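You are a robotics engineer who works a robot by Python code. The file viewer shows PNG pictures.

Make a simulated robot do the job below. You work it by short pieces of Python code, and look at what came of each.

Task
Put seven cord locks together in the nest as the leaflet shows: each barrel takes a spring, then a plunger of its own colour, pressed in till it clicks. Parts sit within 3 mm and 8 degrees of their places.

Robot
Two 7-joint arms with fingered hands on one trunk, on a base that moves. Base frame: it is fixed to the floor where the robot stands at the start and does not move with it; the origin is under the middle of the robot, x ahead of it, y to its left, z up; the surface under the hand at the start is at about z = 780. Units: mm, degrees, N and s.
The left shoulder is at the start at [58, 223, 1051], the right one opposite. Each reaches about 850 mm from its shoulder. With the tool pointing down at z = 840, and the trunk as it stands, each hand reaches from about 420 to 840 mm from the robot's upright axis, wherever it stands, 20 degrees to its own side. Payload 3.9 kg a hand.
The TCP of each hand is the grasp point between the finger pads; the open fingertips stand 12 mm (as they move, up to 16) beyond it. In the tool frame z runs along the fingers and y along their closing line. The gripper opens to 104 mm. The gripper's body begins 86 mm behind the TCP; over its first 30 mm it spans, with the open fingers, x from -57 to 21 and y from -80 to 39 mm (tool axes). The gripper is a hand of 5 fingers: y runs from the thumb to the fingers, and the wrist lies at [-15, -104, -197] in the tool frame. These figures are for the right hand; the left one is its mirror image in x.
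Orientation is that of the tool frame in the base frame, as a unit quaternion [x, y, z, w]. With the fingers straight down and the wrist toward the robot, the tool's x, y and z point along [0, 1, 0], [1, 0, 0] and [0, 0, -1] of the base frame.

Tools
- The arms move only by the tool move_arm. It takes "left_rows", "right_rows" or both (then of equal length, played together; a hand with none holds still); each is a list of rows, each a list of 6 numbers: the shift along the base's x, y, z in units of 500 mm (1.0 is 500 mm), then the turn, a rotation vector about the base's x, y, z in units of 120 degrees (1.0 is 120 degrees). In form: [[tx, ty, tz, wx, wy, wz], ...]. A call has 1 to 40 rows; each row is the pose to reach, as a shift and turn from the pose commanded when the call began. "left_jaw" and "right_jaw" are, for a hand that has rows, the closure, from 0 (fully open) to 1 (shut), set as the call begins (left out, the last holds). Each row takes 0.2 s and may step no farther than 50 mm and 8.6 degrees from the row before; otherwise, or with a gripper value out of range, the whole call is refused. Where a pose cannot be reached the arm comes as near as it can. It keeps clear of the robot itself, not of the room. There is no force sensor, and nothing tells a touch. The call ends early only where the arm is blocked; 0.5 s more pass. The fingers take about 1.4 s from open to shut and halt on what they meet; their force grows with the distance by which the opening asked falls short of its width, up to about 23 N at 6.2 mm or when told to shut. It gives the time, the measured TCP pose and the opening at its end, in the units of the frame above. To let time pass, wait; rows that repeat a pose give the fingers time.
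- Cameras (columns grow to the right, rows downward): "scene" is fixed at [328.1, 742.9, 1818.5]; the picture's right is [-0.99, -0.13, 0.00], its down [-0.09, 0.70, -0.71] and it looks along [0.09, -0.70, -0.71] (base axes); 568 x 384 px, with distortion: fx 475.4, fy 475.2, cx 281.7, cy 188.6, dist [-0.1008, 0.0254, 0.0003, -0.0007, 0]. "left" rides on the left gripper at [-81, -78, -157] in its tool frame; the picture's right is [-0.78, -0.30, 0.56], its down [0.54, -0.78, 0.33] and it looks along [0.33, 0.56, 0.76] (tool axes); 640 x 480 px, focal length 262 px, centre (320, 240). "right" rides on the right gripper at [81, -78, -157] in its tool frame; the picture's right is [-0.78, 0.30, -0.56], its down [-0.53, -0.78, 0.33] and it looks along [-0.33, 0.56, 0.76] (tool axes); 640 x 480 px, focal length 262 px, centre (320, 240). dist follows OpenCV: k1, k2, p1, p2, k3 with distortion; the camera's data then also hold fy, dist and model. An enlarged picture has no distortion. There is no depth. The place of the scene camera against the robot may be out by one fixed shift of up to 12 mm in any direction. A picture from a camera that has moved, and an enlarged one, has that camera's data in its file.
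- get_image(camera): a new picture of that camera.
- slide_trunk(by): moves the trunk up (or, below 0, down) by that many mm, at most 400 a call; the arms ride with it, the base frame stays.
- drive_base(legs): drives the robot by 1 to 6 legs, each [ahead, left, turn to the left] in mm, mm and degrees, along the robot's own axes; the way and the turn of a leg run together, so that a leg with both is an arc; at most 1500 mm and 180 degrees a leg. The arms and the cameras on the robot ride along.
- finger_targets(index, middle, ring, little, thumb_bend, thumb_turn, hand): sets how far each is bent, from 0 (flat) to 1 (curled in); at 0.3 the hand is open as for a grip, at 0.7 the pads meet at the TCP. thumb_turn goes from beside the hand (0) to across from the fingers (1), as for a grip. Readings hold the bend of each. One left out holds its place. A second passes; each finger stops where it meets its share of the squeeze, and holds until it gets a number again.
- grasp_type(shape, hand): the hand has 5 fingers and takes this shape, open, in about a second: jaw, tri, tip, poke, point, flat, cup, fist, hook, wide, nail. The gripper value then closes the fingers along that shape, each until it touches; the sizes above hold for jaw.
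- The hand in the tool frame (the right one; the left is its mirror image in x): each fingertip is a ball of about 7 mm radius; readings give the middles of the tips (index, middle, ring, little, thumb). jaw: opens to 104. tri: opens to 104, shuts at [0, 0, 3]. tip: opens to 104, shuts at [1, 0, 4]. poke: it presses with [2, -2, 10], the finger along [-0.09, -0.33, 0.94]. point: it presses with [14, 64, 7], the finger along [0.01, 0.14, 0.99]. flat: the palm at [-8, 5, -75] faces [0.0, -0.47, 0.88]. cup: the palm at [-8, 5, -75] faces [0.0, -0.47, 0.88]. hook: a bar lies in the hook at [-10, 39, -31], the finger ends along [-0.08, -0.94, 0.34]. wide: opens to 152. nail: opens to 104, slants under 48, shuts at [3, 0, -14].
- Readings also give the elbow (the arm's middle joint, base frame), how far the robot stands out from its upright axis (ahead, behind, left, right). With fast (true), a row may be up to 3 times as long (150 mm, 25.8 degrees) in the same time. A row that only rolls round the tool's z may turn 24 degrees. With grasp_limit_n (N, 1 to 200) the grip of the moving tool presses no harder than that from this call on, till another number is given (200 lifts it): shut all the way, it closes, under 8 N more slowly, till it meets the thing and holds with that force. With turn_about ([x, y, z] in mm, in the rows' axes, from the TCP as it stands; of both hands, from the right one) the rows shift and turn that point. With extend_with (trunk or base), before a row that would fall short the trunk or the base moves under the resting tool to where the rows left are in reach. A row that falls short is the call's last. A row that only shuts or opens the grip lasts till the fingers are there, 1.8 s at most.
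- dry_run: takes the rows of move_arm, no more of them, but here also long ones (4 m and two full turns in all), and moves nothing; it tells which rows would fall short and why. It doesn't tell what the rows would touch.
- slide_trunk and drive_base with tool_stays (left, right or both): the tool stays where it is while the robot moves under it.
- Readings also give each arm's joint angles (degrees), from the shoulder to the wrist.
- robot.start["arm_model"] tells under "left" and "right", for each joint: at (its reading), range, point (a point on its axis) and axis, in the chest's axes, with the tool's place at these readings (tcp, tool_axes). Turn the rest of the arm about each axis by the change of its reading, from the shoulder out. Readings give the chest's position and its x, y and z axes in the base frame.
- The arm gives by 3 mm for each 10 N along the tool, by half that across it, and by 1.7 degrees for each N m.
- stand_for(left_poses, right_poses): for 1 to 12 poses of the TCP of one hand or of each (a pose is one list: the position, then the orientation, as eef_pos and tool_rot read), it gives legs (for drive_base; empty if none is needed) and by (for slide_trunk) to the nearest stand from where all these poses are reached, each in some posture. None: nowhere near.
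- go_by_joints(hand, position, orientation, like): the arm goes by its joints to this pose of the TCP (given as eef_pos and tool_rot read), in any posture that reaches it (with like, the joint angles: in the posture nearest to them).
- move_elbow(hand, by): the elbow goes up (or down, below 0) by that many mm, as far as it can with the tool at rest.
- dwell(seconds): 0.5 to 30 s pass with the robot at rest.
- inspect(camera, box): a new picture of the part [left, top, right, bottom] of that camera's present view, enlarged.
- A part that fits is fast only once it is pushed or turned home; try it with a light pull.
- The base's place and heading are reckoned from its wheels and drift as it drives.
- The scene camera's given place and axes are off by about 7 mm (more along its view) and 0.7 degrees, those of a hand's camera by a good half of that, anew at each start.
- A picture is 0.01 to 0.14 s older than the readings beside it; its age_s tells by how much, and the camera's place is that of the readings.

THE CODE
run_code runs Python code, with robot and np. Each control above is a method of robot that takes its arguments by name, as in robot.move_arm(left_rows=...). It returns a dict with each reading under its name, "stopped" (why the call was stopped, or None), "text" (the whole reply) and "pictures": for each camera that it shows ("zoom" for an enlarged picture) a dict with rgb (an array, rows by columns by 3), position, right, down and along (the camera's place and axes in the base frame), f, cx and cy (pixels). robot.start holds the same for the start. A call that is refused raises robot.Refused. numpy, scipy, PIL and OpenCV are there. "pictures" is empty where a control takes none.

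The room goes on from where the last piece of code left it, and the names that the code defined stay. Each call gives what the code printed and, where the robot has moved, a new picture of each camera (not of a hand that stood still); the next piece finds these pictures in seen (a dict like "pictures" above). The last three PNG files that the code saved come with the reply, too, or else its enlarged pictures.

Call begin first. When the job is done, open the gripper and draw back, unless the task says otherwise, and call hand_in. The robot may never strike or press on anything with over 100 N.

Request:
begin()

```text
The code runs in /workdir/runs/start0.
clock: 0.0
left_eef_pos: [594.5, 147.9, 1054.9]
left_tool_rot: [0.706, 0.708, -0.001, 0.0]
left_width: 103.5
left_shape: jaw
left_bend: [0.3, 0.3, 0.3, 0.3, 0.3, 0.97]
left_fingertips: [[-5.8, 58.1, 3.7], [10.7, 59.6, 4.2], [27.1, 60.3, -0.2], [43.1, 57.0, -17.9], [0.0, -59.1, 1.1]]
left_joint angles: [91.3, 18.8, -35.0, 88.5, 40.8, -115.3, 36.3]
left_elbow: [370.2, 319.5, 1020.9]
right_eef_pos: [405.7, -254.5, 1029.2]
right_tool_rot: [0.707, 0.707, -0.001, -0.001]
right_width: 103.6
right_shape: jaw
right_bend: [0.3, 0.3, 0.3, 0.3, 0.3, 0.97]
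right_fingertips: [[6.3, 58.5, 3.0], [-10.5, 59.6, 3.0], [-28.0, 58.8, 1.0], [-43.2, 56.2, -18.6], [0.4, -59.6, 2.6]]
right_joint angles: [4.6, 124.3, 31.1, 130.2, 100.1, -62.3, 58.6]
right_elbow: [90.9, -485.5, 1244.3]
trunk travel left (down, up): [-175.0, 216.0]
robot x, y, heading: [1.9, 0.8, 0.3]
stands out: [670.0, 424.0, 393.0, 568.0]
chest position: [20.6, -0.8, 1056.4]
chest axes: [[0.9858, 0.0001, -0.1681], [0.0, 1.0, 0.0008], [0.1681, -0.0008, 0.9858]]
at 0 s; pictures: scene, right, left
```

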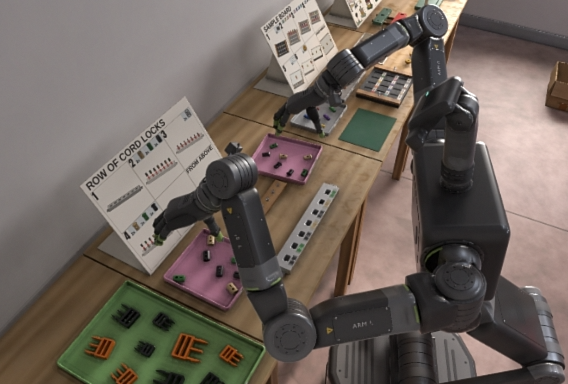

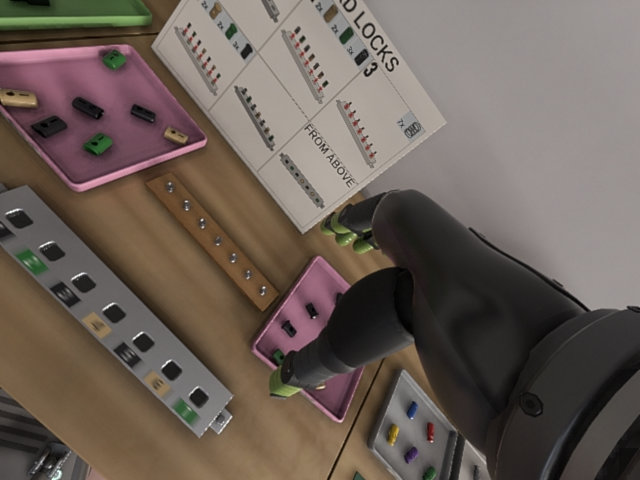

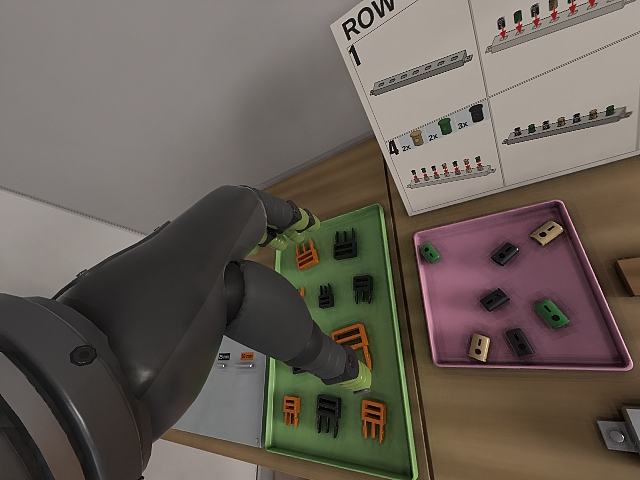

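```python
import numpy as np, cv2
from PIL import Image
print(robot.start.keys())
print(robot.start['arm_model'])
for k,v in robot.start['pictures'].items():
    print(k,{a:b for a,b in v.items() if a!='rgb'})
r=robot.inspect(camera='scene',box=[70,90,230,280])
Image.fromarray(r['pictures']['zoom']['rgb']).save('a.png')
print({a:b for a,b in r['pictures']['zoom'].items() if a!='rgb'}, r['pictures']['zoom']['rgb'].shape)
r=robot.inspect(camera='right',box=[150,0,450,240])
Image.fromarray(r['pictures']['zoom']['rgb']).save('b.png')
r=robot.inspect(camera='left',box=[330,0,640,230])
Image.fromarray(r['pictures']['zoom']['rgb']).save('c.png')
```

```text
dict_keys(['stopped', 'text', 'clock', 'left_eef_pos', 'left_tool_rot', 'left_width', 'left_shape', 'left_bend', 'left_fingertips', 'left_joint angles', 'left_elbow', 'right_eef_pos', 'right_tool_rot', 'right_width', 'right_shape', 'right_bend', 'right_fingertips', 'right_joint angles', 'right_elbow', 'trunk travel left (down, up)', 'robot x, y, heading', 'stands out', 'chest position', 'chest axes', 'pictures', 'arm_model'])
{'left': {'at': [91.3, 18.84, -35.01, 88.47, 40.85, -115.26, 36.26], 'range': [[-66.0, 170.0], [-23.0, 147.0], [-147.0, 147.0], [2.0, 144.0], [-164.0, 164.0], [-115.0, 115.0], [-172.0, 172.0]], 'point': [[38.2, 154.4, 0.3], [38.2, 223.9, 0.2], [131.2, 255.6, 2.5], [351.5, 318.8, 24.2], [388.8, 273.9, 103.9], [427.9, 164.2, 273.4], [467.9, 164.2, 235.6]], 'axis': [[-0.0001, -1.0, 0.0008], [-0.0243, 0.0008, 0.9997], [-0.9462, -0.3228, -0.0227], [0.2782, -0.7757, -0.5665], [-0.1905, 0.5336, -0.824], [-0.4053, -0.8073, -0.429], [-0.7273, 0.0004, 0.6863]], 'slides': [False, False, False, False, False, False, False], 'tcp': [564.0, 149.1, 96.5], 'tool_axes': [[-0.0007, 1.0, -0.0014], [0.9858, 0.0009, 0.1678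], [0.1678, -0.0012, -0.9858]]}, 'right': {'at': [4.57, 124.31, 31.12, 130.15, 100.06, -62.26, 58.62], 'range': [[-66.0, 170.0], [-23.0, 147.0], [-147.0, 147.0], [2.0, 144.0], [-164.0, 164.0], [-115.0, 115.0], [-172.0, 172.0]], 'point': [[38.2, -152.7, 0.5], [38.2, -222.2, 0.6], [33.7, -303.3, 55.9], [39.5, -486.8, 194.7], [112.8, -422.6, 211.2], [247.5, -267.3, 214.4], [287.5, -267.3, 176.7]], 'axis': [[-0.0001, -1.0, 0.0008], [-0.9967, 0.0001, -0.0813], [-0.0459, -0.8256, 0.5624], [-0.5726, 0.4831, 0.6624], [0.6553, 0.7552, 0.0156], [0.5852, -0.5205, 0.6218], [0.7278, -0.001, -0.6858]], 'slides': [False, False, False, False, False, False, False], 'tcp': [383.7, -252.5, 37.6], 'tool_axes': [[0.0005, 1.0, -0.0009], [0.9857, -0.0004, 0.1685], [0.1685, -0.0009, -0.9857]]}}
scene {'position': array([ 328.1,  742.9, 1818.5]), 'right': array([-0.992 , -0.1262,  0.    ]), 'down': array([-0.0895,  0.7033, -0.7052]), 'along': array([ 0.089 , -0.6996, -0.709 ]), 'f': 475.4, 'cx': 281.7, 'cy': 188.6, 'fy': 475.2, 'dist': array([-0.1008,  0.0254,  0.0003, -0.0007,  0.    ]), 'model': 'radial', 'age_s': 0.027}
right {'position': array([ 327.9, -173.4, 1185.2]), 'right': array([ 0.2971, -0.7773,  0.5545]), 'down': array([-0.7782, -0.5336, -0.3311]), 'along': array([ 0.5532, -0.3332, -0.7635]), 'f': 261.9, 'cx': 320.0, 'cy': 240.0, 'age_s': 0.044}
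left {'position': array([ 515. ,   64.3, 1212.2]), 'right': array([-0.2965, -0.7753, -0.5575]), 'down': array([-0.7784,  0.5346, -0.3293]), 'along': array([ 0.5534,  0.3363, -0.7621]), 'f': 261.9, 'cx': 320.0, 'cy': 240.0, 'age_s': 0.045}
{'position': array([ 328.1,  742.9, 1818.5]), 'right': array([-0.992 , -0.1262,  0.    ]), 'down': array([-0.0895,  0.7033, -0.7052]), 'along': array([ 0.089 , -0.6996, -0.709 ]), 'f': 935.6, 'cx': 548.0, 'cy': 198.8, 'age_s': 0.027} (383, 568, 3)
at 0 s; pictures: a.png, b.png, c.png
```

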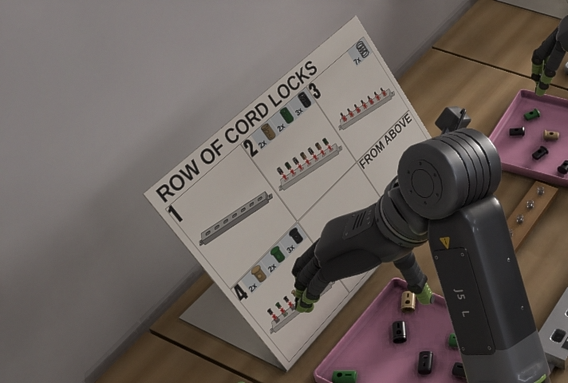

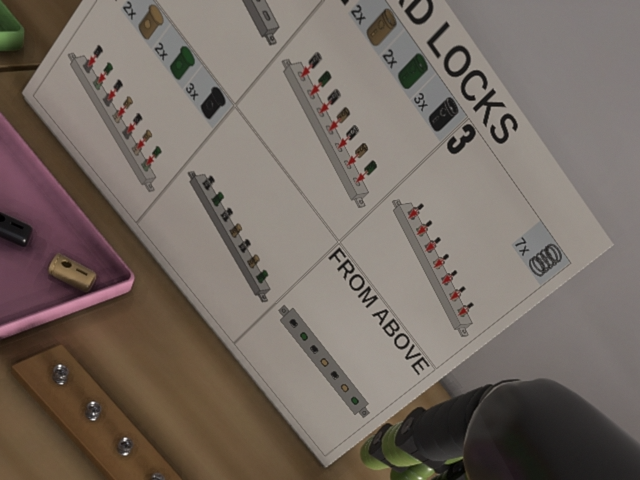

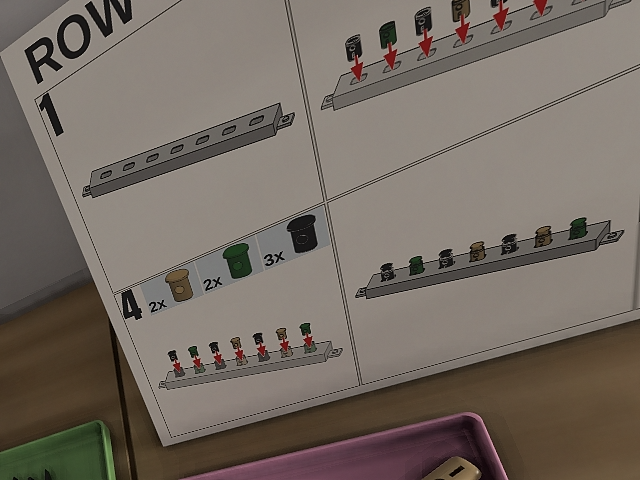

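```python
def zoom(cam,box,name=None):
    r=robot.inspect(camera=cam,box=[int(b) for b in box]); p=r['pictures']['zoom']
    if name: Image.fromarray(p['rgb']).save(name)
    return p
Z1=zoom('left',[490,80,640,170],'a.png')
Z2=zoom('left',[380,100,510,200],'b.png')
Z3=zoom('left',[480,0,640,90],'c.png')
```

```text
at 0 s; pictures: a.png, b.png, c.png
```

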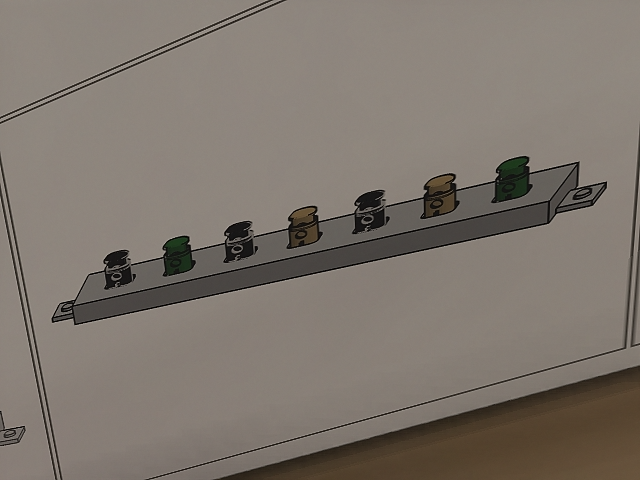

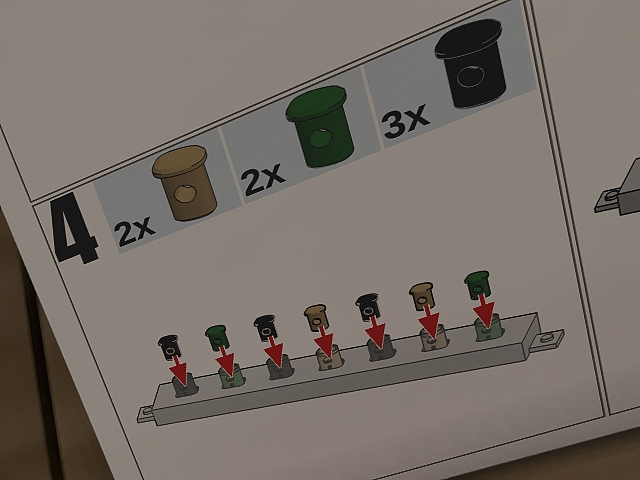

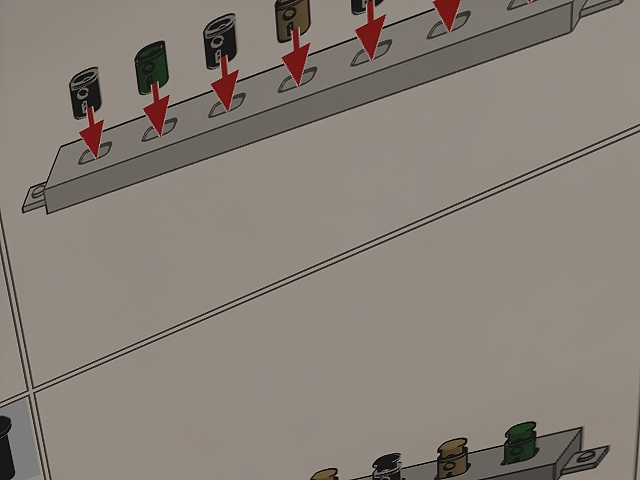

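```python
Z4=zoom('left',[410,190,640,380],'a.png')
Z5=zoom('right',[0,180,260,440],'b.png')
Z6=zoom('right',[140,160,380,430],'c.png')
```

```text
at 0 s; pictures: a.png, b.png, c.png
```

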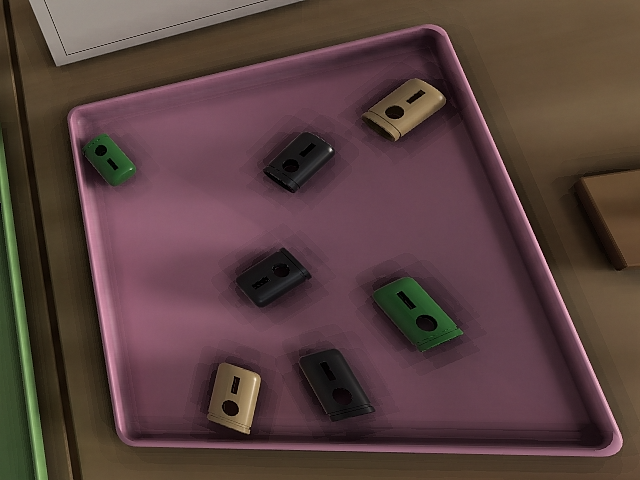

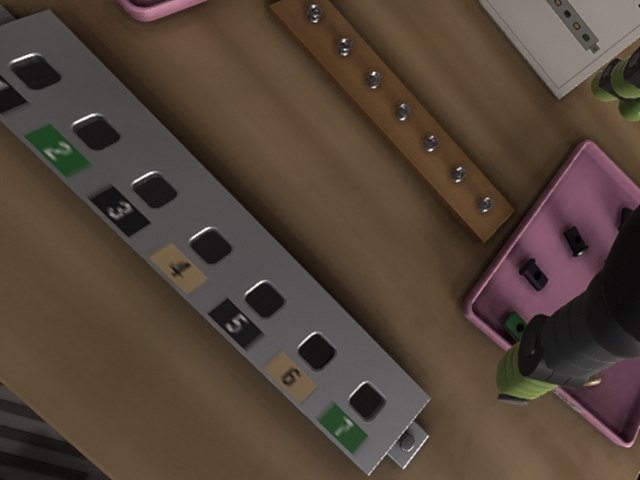

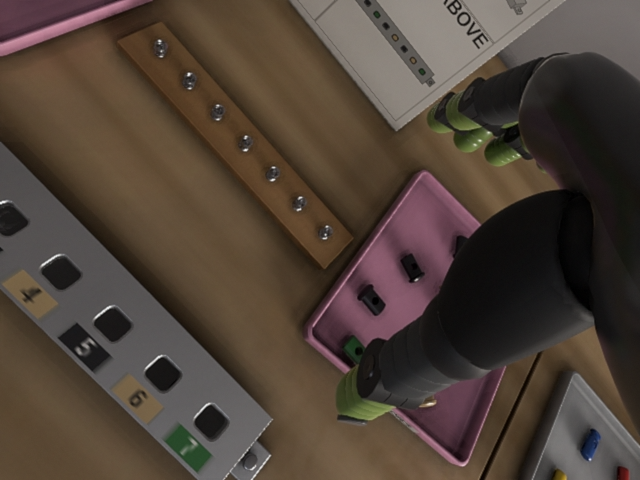

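```python
from scipy.spatial.transform import Rotation as Rot
def proj(p,P):
    P=np.atleast_2d(np.asarray(P,float)); d=P-p['position']
    x=d@p['right']; y=d@p['down']; z=d@p['along']
    x=x/z;y=y/z
    if 'dist' in p and p.get('dist') is not None:
        k1,k2,p1,p2,k3=p['dist']; r2=x*x+y*y; s=1+k1*r2+k2*r2*r2+k3*r2**3
        x,y=x*s+2*p1*x*y+p2*(r2+2*x*x), y*s+p1*(r2+2*y*y)+2*p2*x*y
    uv=np.stack([p['f']*x+p['cx'],p.get('fy',p['f'])*y+p['cy']],-1)
    uv[z<=0]=-1e4
    return uv
def ray(p,u,v):
    x=(u-p['cx'])/p['f']; y=(v-p['cy'])/p.get('fy',p['f'])
    if 'dist' in p and p.get('dist') is not None:
        x,y=cv2.undistortPoints(np.array([[[x,y]]],float),np.eye(3),np.array(p['dist'],float))[0,0]
    d=x*p['right']+y*p['down']+p['along']; return d/np.linalg.norm(d)
def onz(p,u,v,z):
    d=ray(p,u,v); return p['position']+d*(z-p['position'][2])/d[2]
def tri(obs):
    A=np.zeros((3,3));b=np.zeros(3)
    for p,u,v in obs:
        d=ray(p,u,v); M=np.eye(3)-np.outer(d,d); A+=M; b+=M@p['position']
    X=np.linalg.solve(A,b)
    res=[np.linalg.norm(np.cross(X-p['position'],ray(p,u,v))) for p,u,v in obs]
    return X,np.round(res,2)
def ortho(p,x0,x1,y0,y1,z,s=2,grid=50,gain=1.0):
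    # picture: up = +x, right = -y
    H=int((x1-x0)*s);W=int((y1-y0)*s)
    X,Y=np.meshgrid(x1-(np.arange(H)+.5)/s,y1-(np.arange(W)+.5)/s,indexing='ij')
    uv=proj(p,np.stack([X.ravel(),Y.ravel(),np.full(X.size,z)],-1)).astype(np.float32).reshape(H,W,2)
    im=cv2.remap(p['rgb'],uv[...,0],uv[...,1],cv2.INTER_CUBIC)
    im=np.clip(im*gain,0,255).astype(np.uint8).copy()
    if grid:
        for x in np.arange(np.ceil(x0/grid)*grid,x1,grid):
            r=int((x1-x)*s); cv2.line(im,(0,r),(8,r),(255,255,0),1); cv2.putText(im,'%d'%x,(10,r+4),0,.35,(255,255,0))
            for y in np.arange(np.ceil(y0/grid)*grid,y1,grid):
                c=int((y1-y)*s); cv2.drawMarker(im,(c,r),(0,255,255),0,5,1)
        for y in np.arange(np.ceil(y0/grid)*grid,y1,grid):
            c=int((y1-y)*s); cv2.putText(im,'%d'%y,(c-10,10),0,.35,(255,255,0))
    return im
def save(im,n): Image.fromarray(im).save(n)
S=robot.start['pictures']
save(ortho(S['right'],250,750,-450,350,785,s=1.3),'a.png')
save(ortho(S['left'],250,750,-450,350,785,s=1.3),'b.png')
save(ortho(S['scene'],250,750,-450,350,785,s=1.3),'c.png')
```

```text
at 0 s; pictures: a.png, b.png, c.png
```

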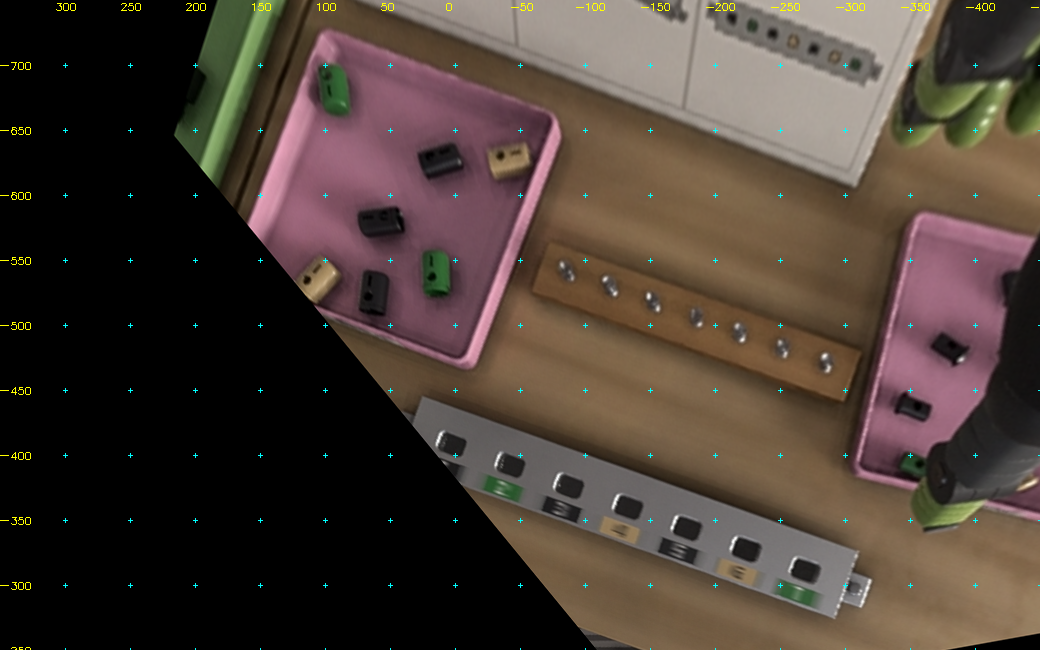

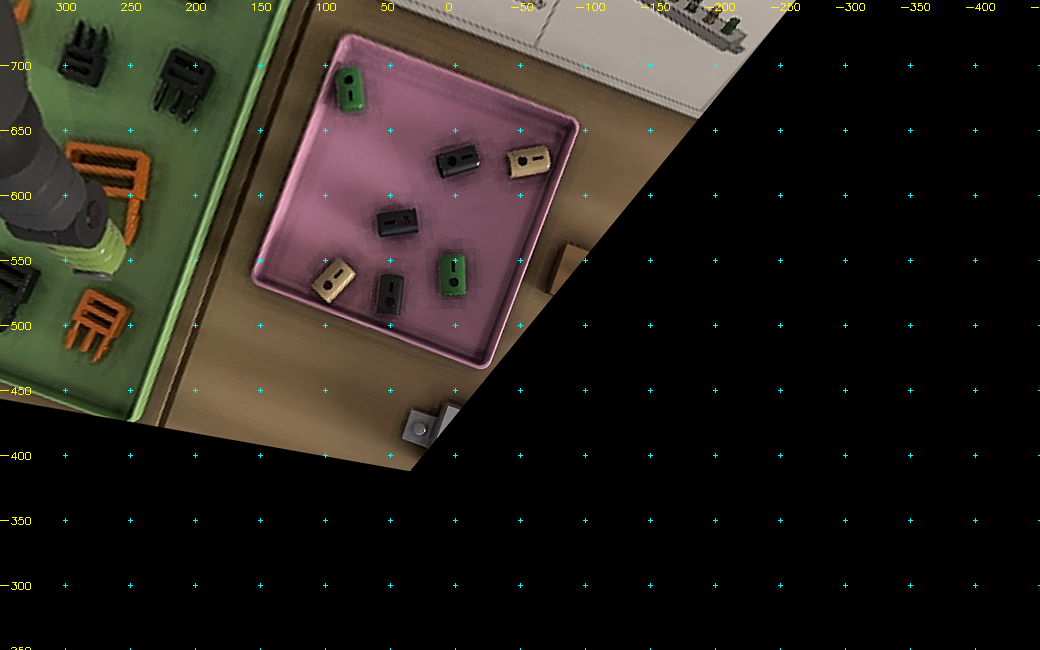

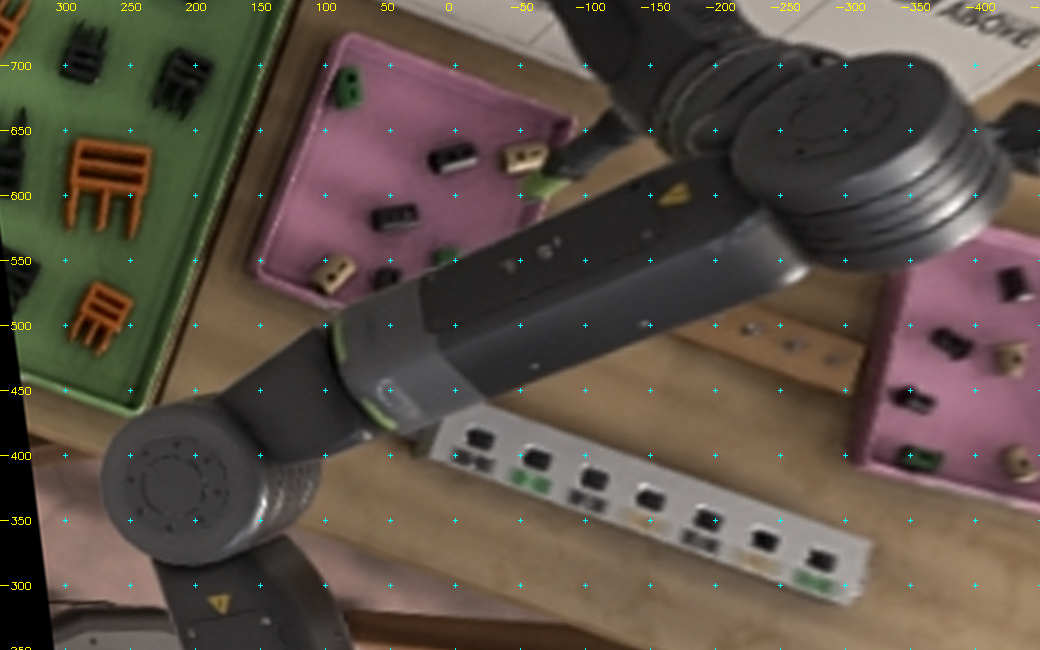

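```python
import time
for sh in ['tri','nail','tip']:
    r=robot.grasp_type(shape=sh,hand='right')
    print(sh,r['right_bend'],r['right_fingertips'],r['right_width'])
r=robot.move_arm(right_rows=[[0]*6]*2,right_jaw=0.8)
print(r['text'])
r=robot.grasp_type(shape='tip',hand='left')
print(r['left_bend'],r['left_fingertips'])
```

```text
tri [0.31, 0.3, 0.92, 0.92, 0.3, 0.97] [[8.7, 57.7, 3.4], [-8.7, 58.7, 4.2], [-24.8, -7.6, -50.0], [-37.1, -8.2, -56.4], [0.4, -59.6, 2.6]] 101.9
nail [0.31, 0.9, 0.95, 0.96, 0.3, 0.97] [[-0.1, 57.8, 1.8], [-9.0, -3.1, -41.4], [-25.3, -7.9, -54.5], [-36.4, -7.8, -62.1], [0.4, -59.6, 2.6]] 97.5
tip [0.31, 0.93, 0.95, 0.96, 0.3, 0.97] [[-0.1, 57.8, 1.8], [-9.1, -3.6, -46.7], [-25.3, -7.9, -54.5], [-36.4, -7.8, -62.1], [0.0, -60.0, 2.0]] 97.4
clock: 5.8
left_eef_pos: [594.4, 147.9, 1054.8]
left_tool_rot: [0.706, 0.708, -0.001, -0.001]
left_width: 103.5
left_shape: jaw
left_bend: [0.3, 0.3, 0.3, 0.3, 0.3, 0.97]
left_fingertips: [[-5.8, 58.1, 3.7], [10.7, 59.6, 4.2], [27.1, 60.3, -0.2], [43.1, 57.0, -17.9], [0.0, -59.1, 1.1]]
left_joint angles: [91.3, 18.8, -35.0, 88.4, 40.9, -115.3, 36.2]
left_elbow: [370.2, 319.5, 1020.9]
right_eef_pos: [404.8, -255.3, 1029.3]
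right_tool_rot: [0.707, 0.707, 0.0, -0.001]
right_width: 20.8
right_shape: tip
right_bend: [0.63, 0.93, 0.95, 0.96, 0.63, 1.0]
right_fingertips: [[0.5, 15.7, 3.3], [-9.1, -3.6, -46.7], [-24.4, -6.1, -54.6], [-36.4, -7.8, -62.1], [0.3, -18.1, 2.7]]
right_joint angles: [4.8, 124.4, 31.3, 130.1, 100.5, -62.5, 58.6]
right_elbow: [91.4, -486.4, 1242.4]
right joints allow a turn about the tool's z of: [100.0, -190.0]
trunk travel left (down, up): [-175.0, 216.0]
robot x, y, heading: [1.9, 0.8, 0.3]
stands out: [670.0, 424.0, 393.0, 567.0]
chest position: [20.6, -0.8, 1056.5]
chest axes: [[0.9858, 0.0001, -0.1681], [0.0, 1.0, 0.0008], [0.1681, -0.0008, 0.9858]]
[0.31, 0.92, 0.94, 0.92, 0.33, 0.97] [[-0.6, 57.8, 1.8], [9.1, -3.7, -45.2], [25.0, -7.2, -53.4], [36.4, -8.3, -54.7], [0.0, -59.1, 1.1]]
at 7 s; pictures: scene, right, left
```

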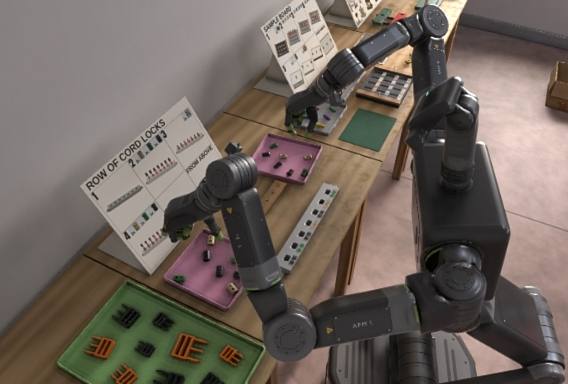

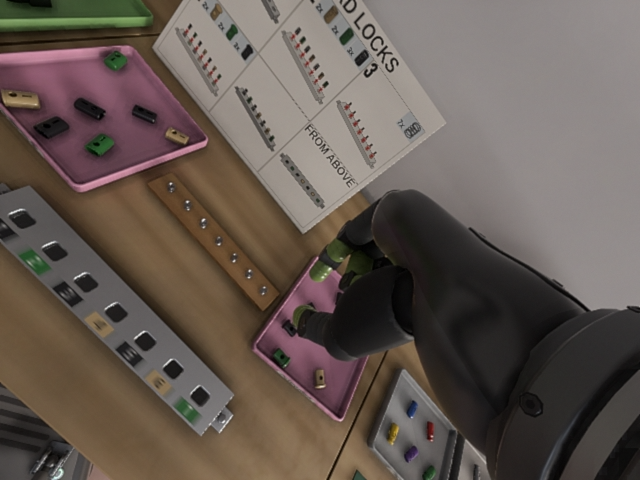

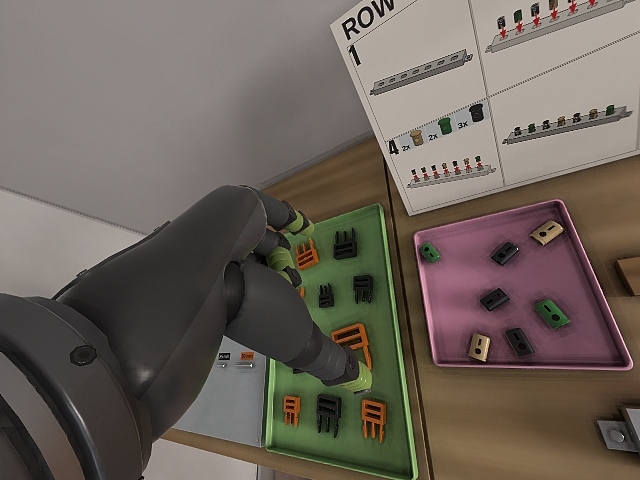

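```python
from scipy.optimize import least_squares
AM=robot.start['arm_model']
LAST={}
def upd(r):
    for k,v in r.items():
        if k not in('pictures',): LAST[k]=v
    return r
upd(r)
def rodr(a,t):
    K=np.array([[0,-a[2],a[1]],[a[2],0,-a[0]],[-a[1],a[0],0]])
    return np.eye(3)+np.sin(t)*K+(1-np.cos(t))*K@K
MD={h:dict(at=np.array(AM[h]['at']),rng=np.array(AM[h]['range']),pt=np.array(AM[h]['point']),ax=np.array([np.array(a)/np.linalg.norm(a) for a in AM[h]['axis']]),tcp=np.array(AM[h]['tcp']),R=Rot.from_matrix(np.array(AM[h]['tool_axes']).T).as_matrix()) for h in('left','right')}
def fkc(h,q):
    m=MD[h]; R=np.eye(3); t=np.zeros(3); pts=[];axs=[]
    for i in range(7):
        pts.append(R@m['pt'][i]+t); axs.append(R@m['ax'][i])
        Ri=rodr(m['ax'][i],np.radians(q[i]-m['at'][i])); ti=m['pt'][i]-Ri@m['pt'][i]
        t=R@ti+t; R=R@Ri
    return R@m['tcp']+t,R@m['R'],np.array(pts),np.array(axs)
def chest(): return np.array(LAST['chest position']),np.array(LAST['chest axes']).T
def fk(h,q,ch=None):
    c,C=ch or chest(); p,R,pts,axs=fkc(h,q); return C@p+c,C@R,pts@C.T+c
p,R,pts=fk('right',LAST['right_joint angles']); print(p,LAST['right_eef_pos'],R.round(3),pts.round(0))
np.set_printoptions(precision=2,suppress=True,linewidth=160)
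zoom('right',[260,220,400,400],'a.png')
zoom('scene',[240,110,340,200],'b.png')
zoom('right',[150,165,230,245],'c.png');
```

```text
[ 404.13795418 -252.34650758 1030.62749776] [404.7, -255.2, 1029.1] [[ 0.001  1.     0.   ]
 [ 1.    -0.001  0.002]
 [ 0.002  0.    -1.   ]] [[  58. -153. 1050.]
 [  58. -223. 1050.]
 [  63. -304. 1106.]
 [  91. -487. 1242.]
 [ 166. -423. 1246.]
 [ 300. -268. 1228.]
 [ 333. -268. 1184.]]
at 10 s; pictures: a.png, b.png, c.png
```

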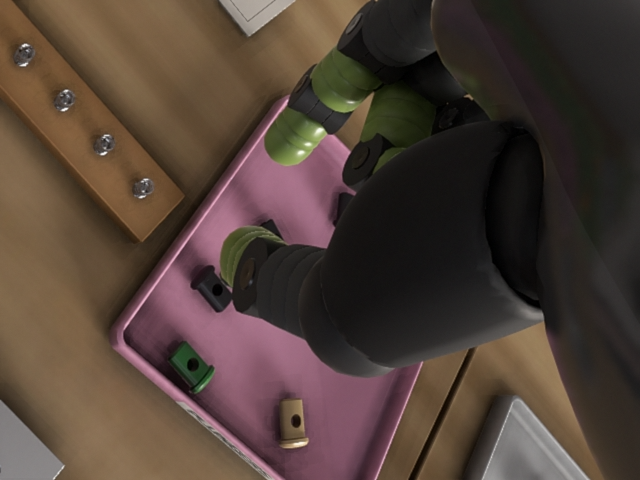

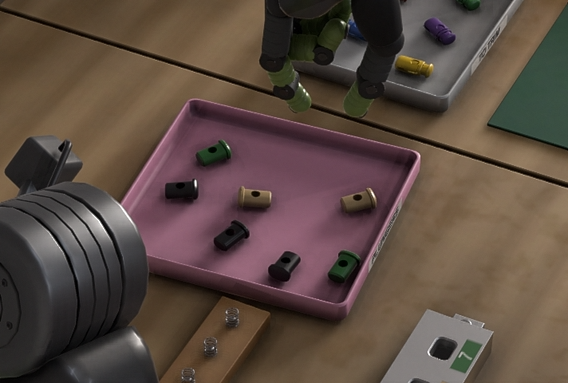

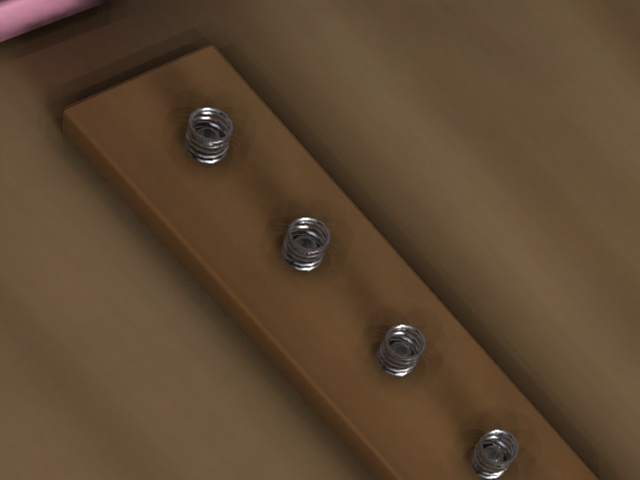

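```python
def ik(h,p,R,q0,ch=None,it=60,margin=3):
    c,C=ch or chest(); pc=C.T@(np.asarray(p)-c); Rc=C.T@R
    q=np.array(q0,float); lo=MD[h]['rng'][:,0]+margin; hi=MD[h]['rng'][:,1]-margin
    for k in range(it):
        pp,RR,pts,axs=fkc(h,q)
        e=np.r_[(pc-pp)/300,Rot.from_matrix(Rc@RR.T).as_rotvec()]
        if np.linalg.norm(e)<2e-3: return q,True
        J=np.vstack([np.cross(axs,pp-pts).T/300,axs.T])
        w=np.ones(7)
        for _ in range(2):
            Jw=J*w; dq=w*(Jw.T@np.linalg.solve(Jw@Jw.T+0.002*np.eye(6),e))
            bad=((q<=lo+1e-6)&(dq<0))|((q>=hi-1e-6)&(dq>0))
            if not bad.any(): break
            w[bad]=0
        n=np.abs(dq).max()
        if n>0.4: dq*=0.4/n
        q=np.clip(q+np.degrees(dq),lo,hi)
    return q,False
rng=np.random.default_rng(0)
def iks(h,p,R,ch=None,n=8,margin=8):
    out=[]
    for i in range(n):
        q0=np.array([rng.uniform(0,90),rng.uniform(10,100),rng.uniform(-60,60),rng.uniform(50,120),rng.uniform(-120,120),rng.uniform(-80,80),rng.uniform(-140,140)])
        q,ok=ik(h,p,R,q0,ch,40,margin)
        if ok:
            el=fk(h,q,ch)[2][3]
            if el[2]>880: out.append(q)
    return out
def Rtool(yaw,tilt=0,pitch=0):
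    # yaw: heading of tool y in base frame; tilt: about tool y (positive: tool +x side goes down); pitch about tool x
    c,s=np.cos(np.radians(yaw)),np.sin(np.radians(yaw))
    y=np.array([c,s,0]);z=np.array([0,0,-1.]);x=np.cross(y,z)
    R=np.stack([x,y,z],1)
    return R@Rot.from_euler('y',-tilt,degrees=True).as_matrix()@Rot.from_euler('x',pitch,degrees=True).as_matrix()
print(Rtool(0,45))
t=time.time()
c0,C0=chest()
for dz in (0,150):
  for P in ([450,-100,800],[550,-100,800],[650,-200,800]):
    print('dz',dz,P)
    for tilt in(-45,0,45):
        print(tilt,[ (yaw) for yaw in range(-180,180,30) if len(iks('right',P,Rtool(yaw,tilt),(c0+[0,0,dz],C0),n=4))])
print(time.time()-t)
```

```text
[[ 0.    1.    0.  ]
 [ 0.71  0.   -0.71]
 [-0.71  0.   -0.71]]
dz 0 [450, -100, 800]
-45 [-150, 0, 30, 90, 120]
0 [-180, -150, 30, 60, 90, 120, 150]
45 [-180, -150, -30, 0, 30, 120]
dz 0 [550, -100, 800]
-45 [-120, -90, 0, 30, 60]
0 [-180, -120, -90, -30, 0, 30, 60, 90, 120, 150]
45 [60, 150]
dz 0 [650, -200, 800]
-45 [-120, -60, -30, 0, 30]
0 [-60, -30, 0, 30, 60, 90]
45 [-30, 30, 90, 120]
dz 150 [450, -100, 800]
-45 [-150, -120, -90, -60, -30, 0, 30, 60, 90]
0 [-180, -150, -60, -30, 0, 30, 60, 90, 120, 150]
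45 [-180, -60, -30, 0, 30, 90, 120, 150]
dz 150 [550, -100, 800]
-45 [-90, -60, -30, 0, 30]
0 [-60, -30, 0, 30, 60, 90, 120, 150]
45 [-30, 0, 30, 60, 90, 120, 150]
dz 150 [650, -200, 800]
-45 [-120, -90, -60, -30, 0]
0 [-90, -60, -30, 0, 30, 60]
45 [0, 30, 60, 90, 120]
15.516464710235596
at 10 s; pictures: none, as the robot has not moved
```

```python
def rodv(a,t):
    K=np.array([[0,-a[2],a[1]],[a[2],0,-a[0]],[-a[1],a[0],0]])
    t=np.asarray(t)[...,None,None]
    return np.eye(3)+np.sin(t)*K+(1-np.cos(t))*(K@K)
def sub1(a,p,q):
    pp=p-(p@a)[...,None]*a; qq=q-(q@a)[...,None]*a
    return np.arctan2(np.cross(pp,qq)@a,(pp*qq).sum(-1))
def dec3(a1,a2,a3,R):
    # R = R1 R2 R3 -> two solutions (N,3), valid
    q=R@a3; p=a3; c=a1@a2
    al=(c*(a2@p)-q@a1)/(c*c-1); be=(c*(q@a1)-a2@p)/(c*c-1)
    cr=np.cross(a1,a2); g2=(1-al**2-be**2-2*al*be*c)/(cr@cr); ok=g2>=0; g=np.sqrt(np.maximum(g2,0))
    out=[]
    for s in(1,-1):
        z=al[:,None]*a1+be[:,None]*a2+s*g[:,None]*cr
        t2=sub1(a2,np.broadcast_to(p,z.shape),z); t1=sub1(a1,z,q)
        R3=np.swapaxes(rodv(a1,t1)@rodv(a2,t2),1,2)@R
        e=np.cross(a3,a2); t3=sub1(a3,np.broadcast_to(e,z.shape),R3@e)
        out.append((np.stack([t1,t2,t3],1),ok))
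    return out
PSI=np.radians(np.arange(0,360,5.))
def ika(h,p,R,ch=None):
    m=MD[h]; c,C=ch or chest(); pc=C.T@(np.asarray(p,float)-c); Rc=C.T@R
    Sh=m['pt'][1]; W0=m['pt'][5]; E0=m['pt'][3]; ax=m['ax']
    Rt=Rc@m['R'].T; W=pc+Rt@(W0-m['tcp']); d=np.linalg.norm(W-Sh)
    t4=np.radians(np.arange(m['rng'][3,0],m['rng'][3,1],0.5)-m['at'][3])
    Ws=rodv(ax[3],t4)@(W0-E0)+E0-Sh; ds=np.linalg.norm(Ws,axis=1)
    i0=np.argmax(ds)
    if d>ds[i0] or d<ds[-1]: return np.zeros((0,7)),np.zeros(0),np.zeros((0,3))
    t=np.interp(-d,-ds[i0:],t4[i0:]); R4=rodr(ax[3],t); w=R4@(W0-E0)+E0-Sh
    n=(W-Sh)/d; w=w/np.linalg.norm(w); k=np.cross(w,n); Ra=rodr(k/np.linalg.norm(k),np.arctan2(np.linalg.norm(k),w@n))
    Rs=rodv(n,PSI)@Ra
    Rw=np.swapaxes(Rs@R4,1,2)@Rt
    El=(Rs@(E0-Sh)+Sh)@C.T+c
    Q=[];EE=[]
    for s,ok1 in dec3(*ax[:3],Rs):
        for wq,ok2 in dec3(*ax[4:],Rw):
            q=np.degrees(np.c_[s,np.full(len(s),t),wq])+m['at']; q=(q+180)%360-180
            Q.append(q[ok1&ok2]);EE.append(El[ok1&ok2])
    Q=np.vstack(Q);EE=np.vstack(EE)
    mg=np.minimum(Q-m['rng'][:,0],m['rng'][:,1]-Q).min(1)
    k=mg>0
    return Q[k],mg[k],EE[k]
def best(h,p,R,ch=None,zmin=900):
    Q,mg,E=ika(h,p,R,ch)
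    c,C=ch or chest(); Ec=(E-c)@C
    k=(E[:,2]>zmin)&((Ec[:,1]*(1 if h=='left' else -1)>150)|(Ec[:,0]>280))
    if not k.any(): return 0,None
    i=np.argmax(np.where(k,mg,-1)); return mg[i],Q[i]
mg,q=best('right',[550,-100,800],Rtool(30,45)); print(mg,q,fk('right',q)[:2])
t=time.time()
yaws=range(-180,180,15)
print('      ',' '.join('%4d'%y for y in yaws))
for dz in (0,150):
  for P in ([450,-100,800],[550,-100,800],[550,-300,800],[550,100,800],[650,-200,800]):
    print('dz',dz,P)
    for tilt in(-45,0,45):
        print('%5d '%tilt,' '.join('%4d'%best('right',P,Rtool(yaw,tilt),(c0+[0,0,dz],C0))[0] for yaw in yaws))
print(time.time()-t)
```

```text
28.54672890933611 [ 105.03   19.85 -115.06  109.67   33.17  -86.45   57.31] (array([ 549.93, -100.12,  799.91]), array([[-0.35,  0.87,  0.35],
       [ 0.61,  0.5 , -0.61],
       [-0.71, -0.  , -0.71]]))
       -180 -165 -150 -135 -120 -105  -90  -75  -60  -45  -30  -15    0   15   30   45   60   75   90  105  120  135  150  165
dz 0 [450, -100, 800]
  -45     3    6    9   11   12   14   15   13    9    5    5    9   16   24   35   46   42   34   30   20   10    3    0    0
    0    24   20   19   19   19   18   21   21   24   24   21   17   15   15   17   20   25   31   37   44   46   40   33   28
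   45    32   21   12    5    1    0    2    5    8   11   14   15   17   19   16   10    6    6    9   15   23   32   42   43
dz 0 [550, -100, 800]
  -45     0    0    2    8   12   14   17   19   17   23   24   28   36   47   58   46   34   21    0    0    0    0    0    0
    0     9    7    8   10   13   16   19   22   24   27   31   36   36   36   39   43   49   56   50   47   37   29   20   13
   45    15    0    0    0    0    0    0    0    1    8   13   17   21   24   28   28   25   25   29   36   46   57   46   32
dz 0 [550, -300, 800]
  -45     5    5   10   11   12   14   19   22   21   24   30   40   51   53   40   35    9    0    0    0    0    0    0    0
    0    10    9   10   12   14   17   19   22   26   31   35   34   35   38   44   50   55   50   43   33   25   18   12    9
   45     0    0    0    0    0    0    3    5   10   14   15   19   24   28   24   23   25   31   39   49   55   39   24    8
dz 0 [550, 100, 800]
  -45     0    0    0    0    0    0    1    8   16   20   35   41   45   47   44   38   27    0    0    0    0    0    0    0
    0     0    0    0    0    0    0    0    0    2    8   14   19   24   28   32   34   34   33   30   25   17    0    0    0
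   45     0    0    0    0    0    0    0    0    0    0    0    0    0    4   12   19   27   34   40   44   45   42   37   28
dz 0 [650, -200, 800]
  -45     0    0    0   11   15   20   24   21   37   42   46   54   66   57   34    0    0    0    0    0    0    0    0    0
    0     0    0    0    0    0   15   21   25   29   34   40   47   53   59   62   62   54   48   31    0    0    0    0    0
   45     0    0    0    0    0    0    0    0    0    0   20   24   29   34   44   45   44   48   55   66   56   38    0    0
dz 150 [450, -100, 800]
  -45     1    6    8   10   12   11   10   12   28   25   25   28   34   42   52   55   46   43   30   13    0    0    0    0
    0    27   25   23   22   21   21   22   21   23   23   25   29   27   27   29   32   37   42   48   55   50   44   38   33
   45    35   24   14    6    1    0    3    7    9   12   13   13   15   15   25   27   24   24   26   32   39   48   58   47
dz 150 [550, -100, 800]
  -45     0    0    0    7   13   16   18   25   38   40   41   46   53   63   56   45    0    0    0    0    0    0    0    0
    0     0    0    0   12   16   19   23   25   27   30   34   41   47   47   50   54   59   57   53   47   41   32   14    0
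   45     0    0    0    0    0    0    0    0    0    0   12   17   22   26   36   43   40   41   45   52   61   60   48   30
dz 150 [550, -300, 800]
  -45     0   11   15   16   17   19   30   40   39   41   48   57   67   54   37    0    0    0    0    0    0    0    0    0
    0     0   16   18   20   23   25   27   30   33   39   46   45   46   50   55   61   63   59   49   39   30   18    0    0
   45     0    0    0    0    0    0    0    0   17   20   21   27   34   43   40   39   41   46   54   65   58   42   21    0
dz 150 [550, 100, 800]
  -45     0    0    0    0    0    0    0    8   17   26   33   38   41   41   37   28    0    0    0    0    0    0    0    0
    0     0    0    0    0    0    0    0    0    0    4   11   16   21   26   29   31   31   29   25   17    0    0    0    0
   45     0    0    0    0    0    0    0    0    0    0    0    0    0    0    8   17   25   32   37   39   39   36   29    0
dz 150 [650, -200, 800]
  -45     0    0    0    0   21   26   30   39   47   55   63   66   55   32    0    0    0    0    0    0    0    0    0    0
    0     0    0    0    0    0    0   21   31   36   41   48   54   57   58   59   56   45   27    0    0    0    0    0    0
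   45     0    0    0    0    0    0    0    0    0    0    0   25   35   43   51   58   60   63   65   58   39    0    0    0
1.4088678359985352
at 10 s; pictures: none, as the robot has not moved
```

```python
TH=np.radians(-19.5)
B2T=Rot.from_euler('z',-TH).as_matrix(); T2B=B2T.T
def cpic(p):
    q=dict(p)
    for k in('position','right','down','along'): q[k]=B2T@np.asarray(p[k],float)
    return q
def chest(): return B2T@np.array(LAST['chest position']),B2T@np.array(LAST['chest axes']).T
def pose(h): return B2T@np.array(LAST[h+'_eef_pos']),B2T@Rot.from_quat(LAST[h+'_tool_rot']).as_matrix()
def ypr(R):
    # inverse of Rtool
    M=Rtool(0).T@R
    a=Rot.from_matrix(M).as_euler('ZYX',degrees=True)
    return np.array([-a[0],-a[1],a[2]])
print(ypr(Rtool(30,20,10)))
def st(*hs):
    for h in hs or('left','right'):
        p,R=pose(h); print(h,p,'ypr',ypr(R),'w',LAST[h+'_width'],'q',LAST[h+'_joint angles'],'stop',LAST.get('stopped'))
r=upd(robot.drive_base(legs=[[-75.4,26.7,0],[0,0,-19.8]]))
print(r['text']); st()
```

```text
[30. 20. 10.]
clock: 14.0
left_eef_pos: [534.6, -37.6, 1055.2]
left_tool_rot: [0.819, 0.573, 0.0, -0.002]
left_width: 97.7
left_shape: tip
left_bend: [0.31, 0.93, 0.95, 0.96, 0.3, 0.97]
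left_fingertips: [[-0.6, 57.8, 1.8], [9.0, -4.2, -46.7], [25.0, -7.3, -55.1], [36.3, -8.0, -62.1], [0.5, -59.9, 2.4]]
left_joint angles: [91.3, 18.8, -35.1, 88.4, 40.8, -115.3, 36.2]
left_elbow: [380.7, 194.7, 1022.1]
right_eef_pos: [216.9, -350.7, 1028.9]
right_tool_rot: [0.82, 0.573, 0.0, -0.001]
right_width: 20.8
right_shape: tip
right_bend: [0.63, 0.93, 0.95, 0.96, 0.63, 1.0]
right_fingertips: [[0.0, 18.0, 5.0], [-9.1, -3.6, -46.7], [-24.4, -6.1, -54.6], [-36.4, -7.8, -62.1], [0.3, -18.1, 2.7]]
right_joint angles: [4.7, 124.4, 31.3, 130.1, 100.5, -62.4, 58.6]
right_elbow: [-159.9, -462.8, 1245.1]
trunk travel left (down, up): [-175.0, 216.0]
robot x, y, heading: [-74.7, 26.8, -19.8]
stands out: [661.0, 424.0, 394.0, 567.0]
chest position: [-56.7, 19.2, 1057.9]
chest axes: [[0.9255, -0.3392, -0.1683], [0.3442, 0.9389, 0.0005], [0.1578, -0.0584, 0.9857]]
left [ 516.49  143.01 1055.2 ] ypr [-0.54 -0.13  0.19] w 97.7 q [91.3, 18.8, -35.1, 88.4, 40.8, -115.3, 36.2] stop None
right [ 321.53 -258.18 1028.9 ] ypr [-0.61 -0.07  0.09] w 20.8 q [4.7, 124.4, 31.3, 130.1, 100.5, -62.4, 58.6] stop None
at 14 s; pictures: scene, right, left
```

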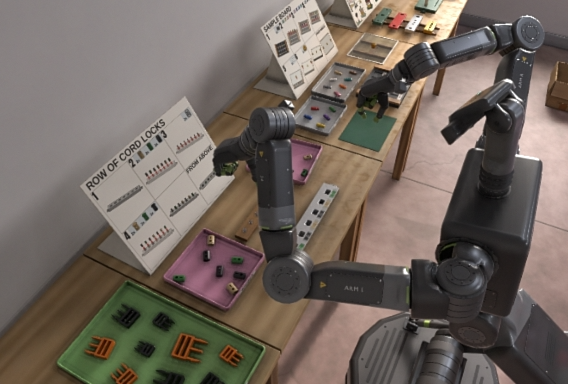

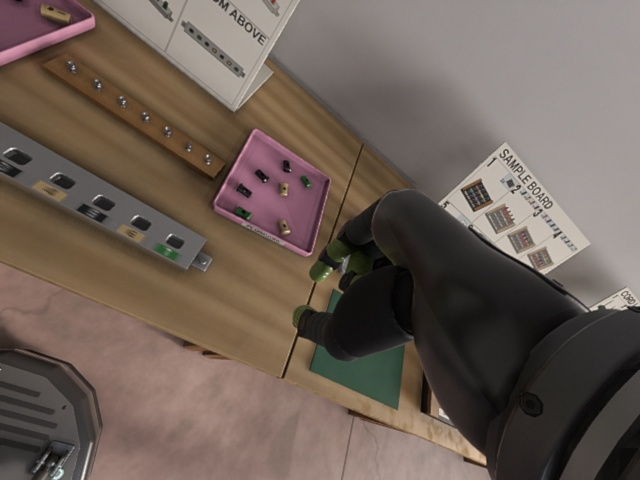

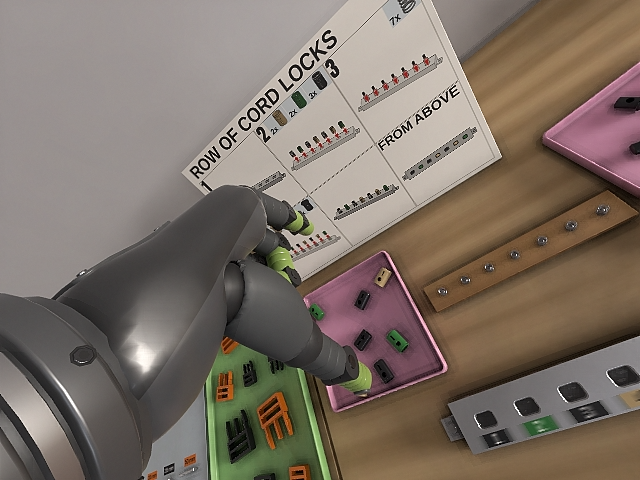

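```python
def zoom(cam,box,name=None):
    r=upd(robot.inspect(camera=cam,box=[int(round(b)) for b in box])); p=cpic(r['pictures']['zoom'])
    p['hand']=cam
    if cam!='scene': p['tp'],p['tR']=pose(cam)
    if name: Image.fromarray(p['rgb']).save(name)
    return p
def snap(cam,name=None):
    r=upd(robot.get_image(camera=cam)); p=cpic(r['pictures'][cam]); p['hand']=cam
    if cam!='scene': p['tp'],p['tR']=pose(cam)
    if name: Image.fromarray(p['rgb']).save(name)
    return p
zoom('left',[255,70,385,170],'a.png');zoom('left',[335,0,465,115],'b.png');zoom('left',[385,100,495,190],'c.png');
```

```text
at 17 s; pictures: a.png, b.png, c.png
```

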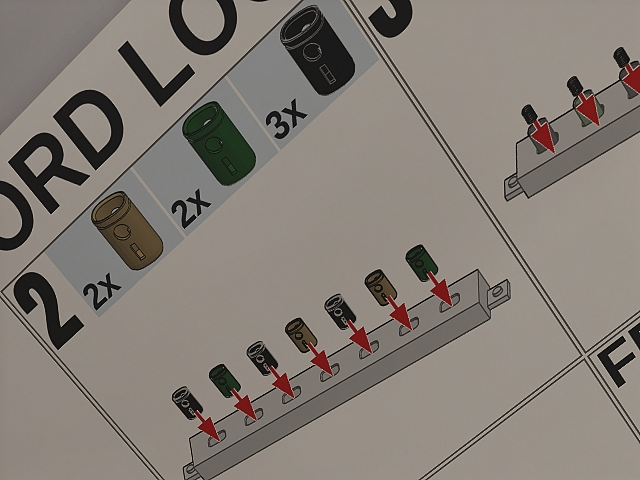

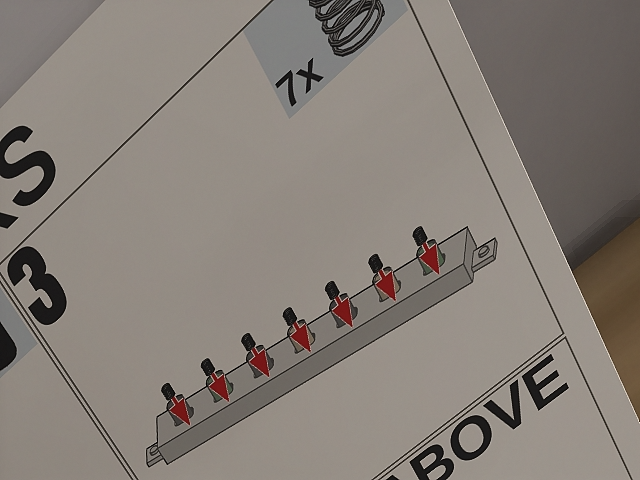

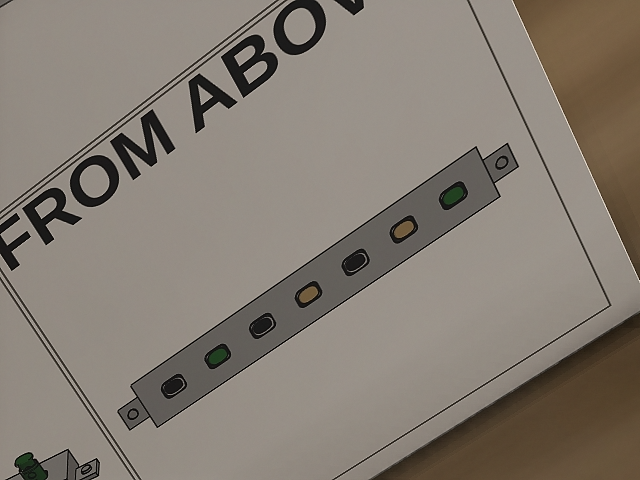

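```python
r=upd(robot.slide_trunk(by=100)); st(); print(chest())
pl=snap('left'); pr=snap('right')
print(pl['tR'].T@(pl['position']-pl['tp']), pl['tR'].T@np.c_[pl['right'],pl['down'],pl['along']])
save(ortho(pl,280,760,-380,380,780,s=1.4),'a.png')
save(ortho(pr,280,760,-380,380,780,s=1.4),'b.png')
```

```text
left [ 515.9   140.78 1154.6 ] ypr [-0.45  0.09  0.07] w 97.7 q [82.3, 13.0, -28.9, 80.8, 30.8, -112.8, 27.9] stop None
right [ 323.03 -255.84 1127.8 ] ypr [-0.61  0.04 -0.25] w 20.8 q [-5.0, 131.6, 26.3, 125.6, 100.5, -53.3, 57.4] stop None
(array([ -94.36,   -1.06, 1160.5 ]), array([[ 1.  ,  0.01,  0.05],
       [-0.01,  1.  , -0.  ],
       [-0.05,  0.  ,  1.  ]]))
[ -82.59  -79.87 -158.57] [[-0.78  0.54  0.34]
 [-0.3  -0.78  0.56]
 [ 0.56  0.33  0.76]]
at 22 s; pictures: scene, right, left, a.png, b.png
```

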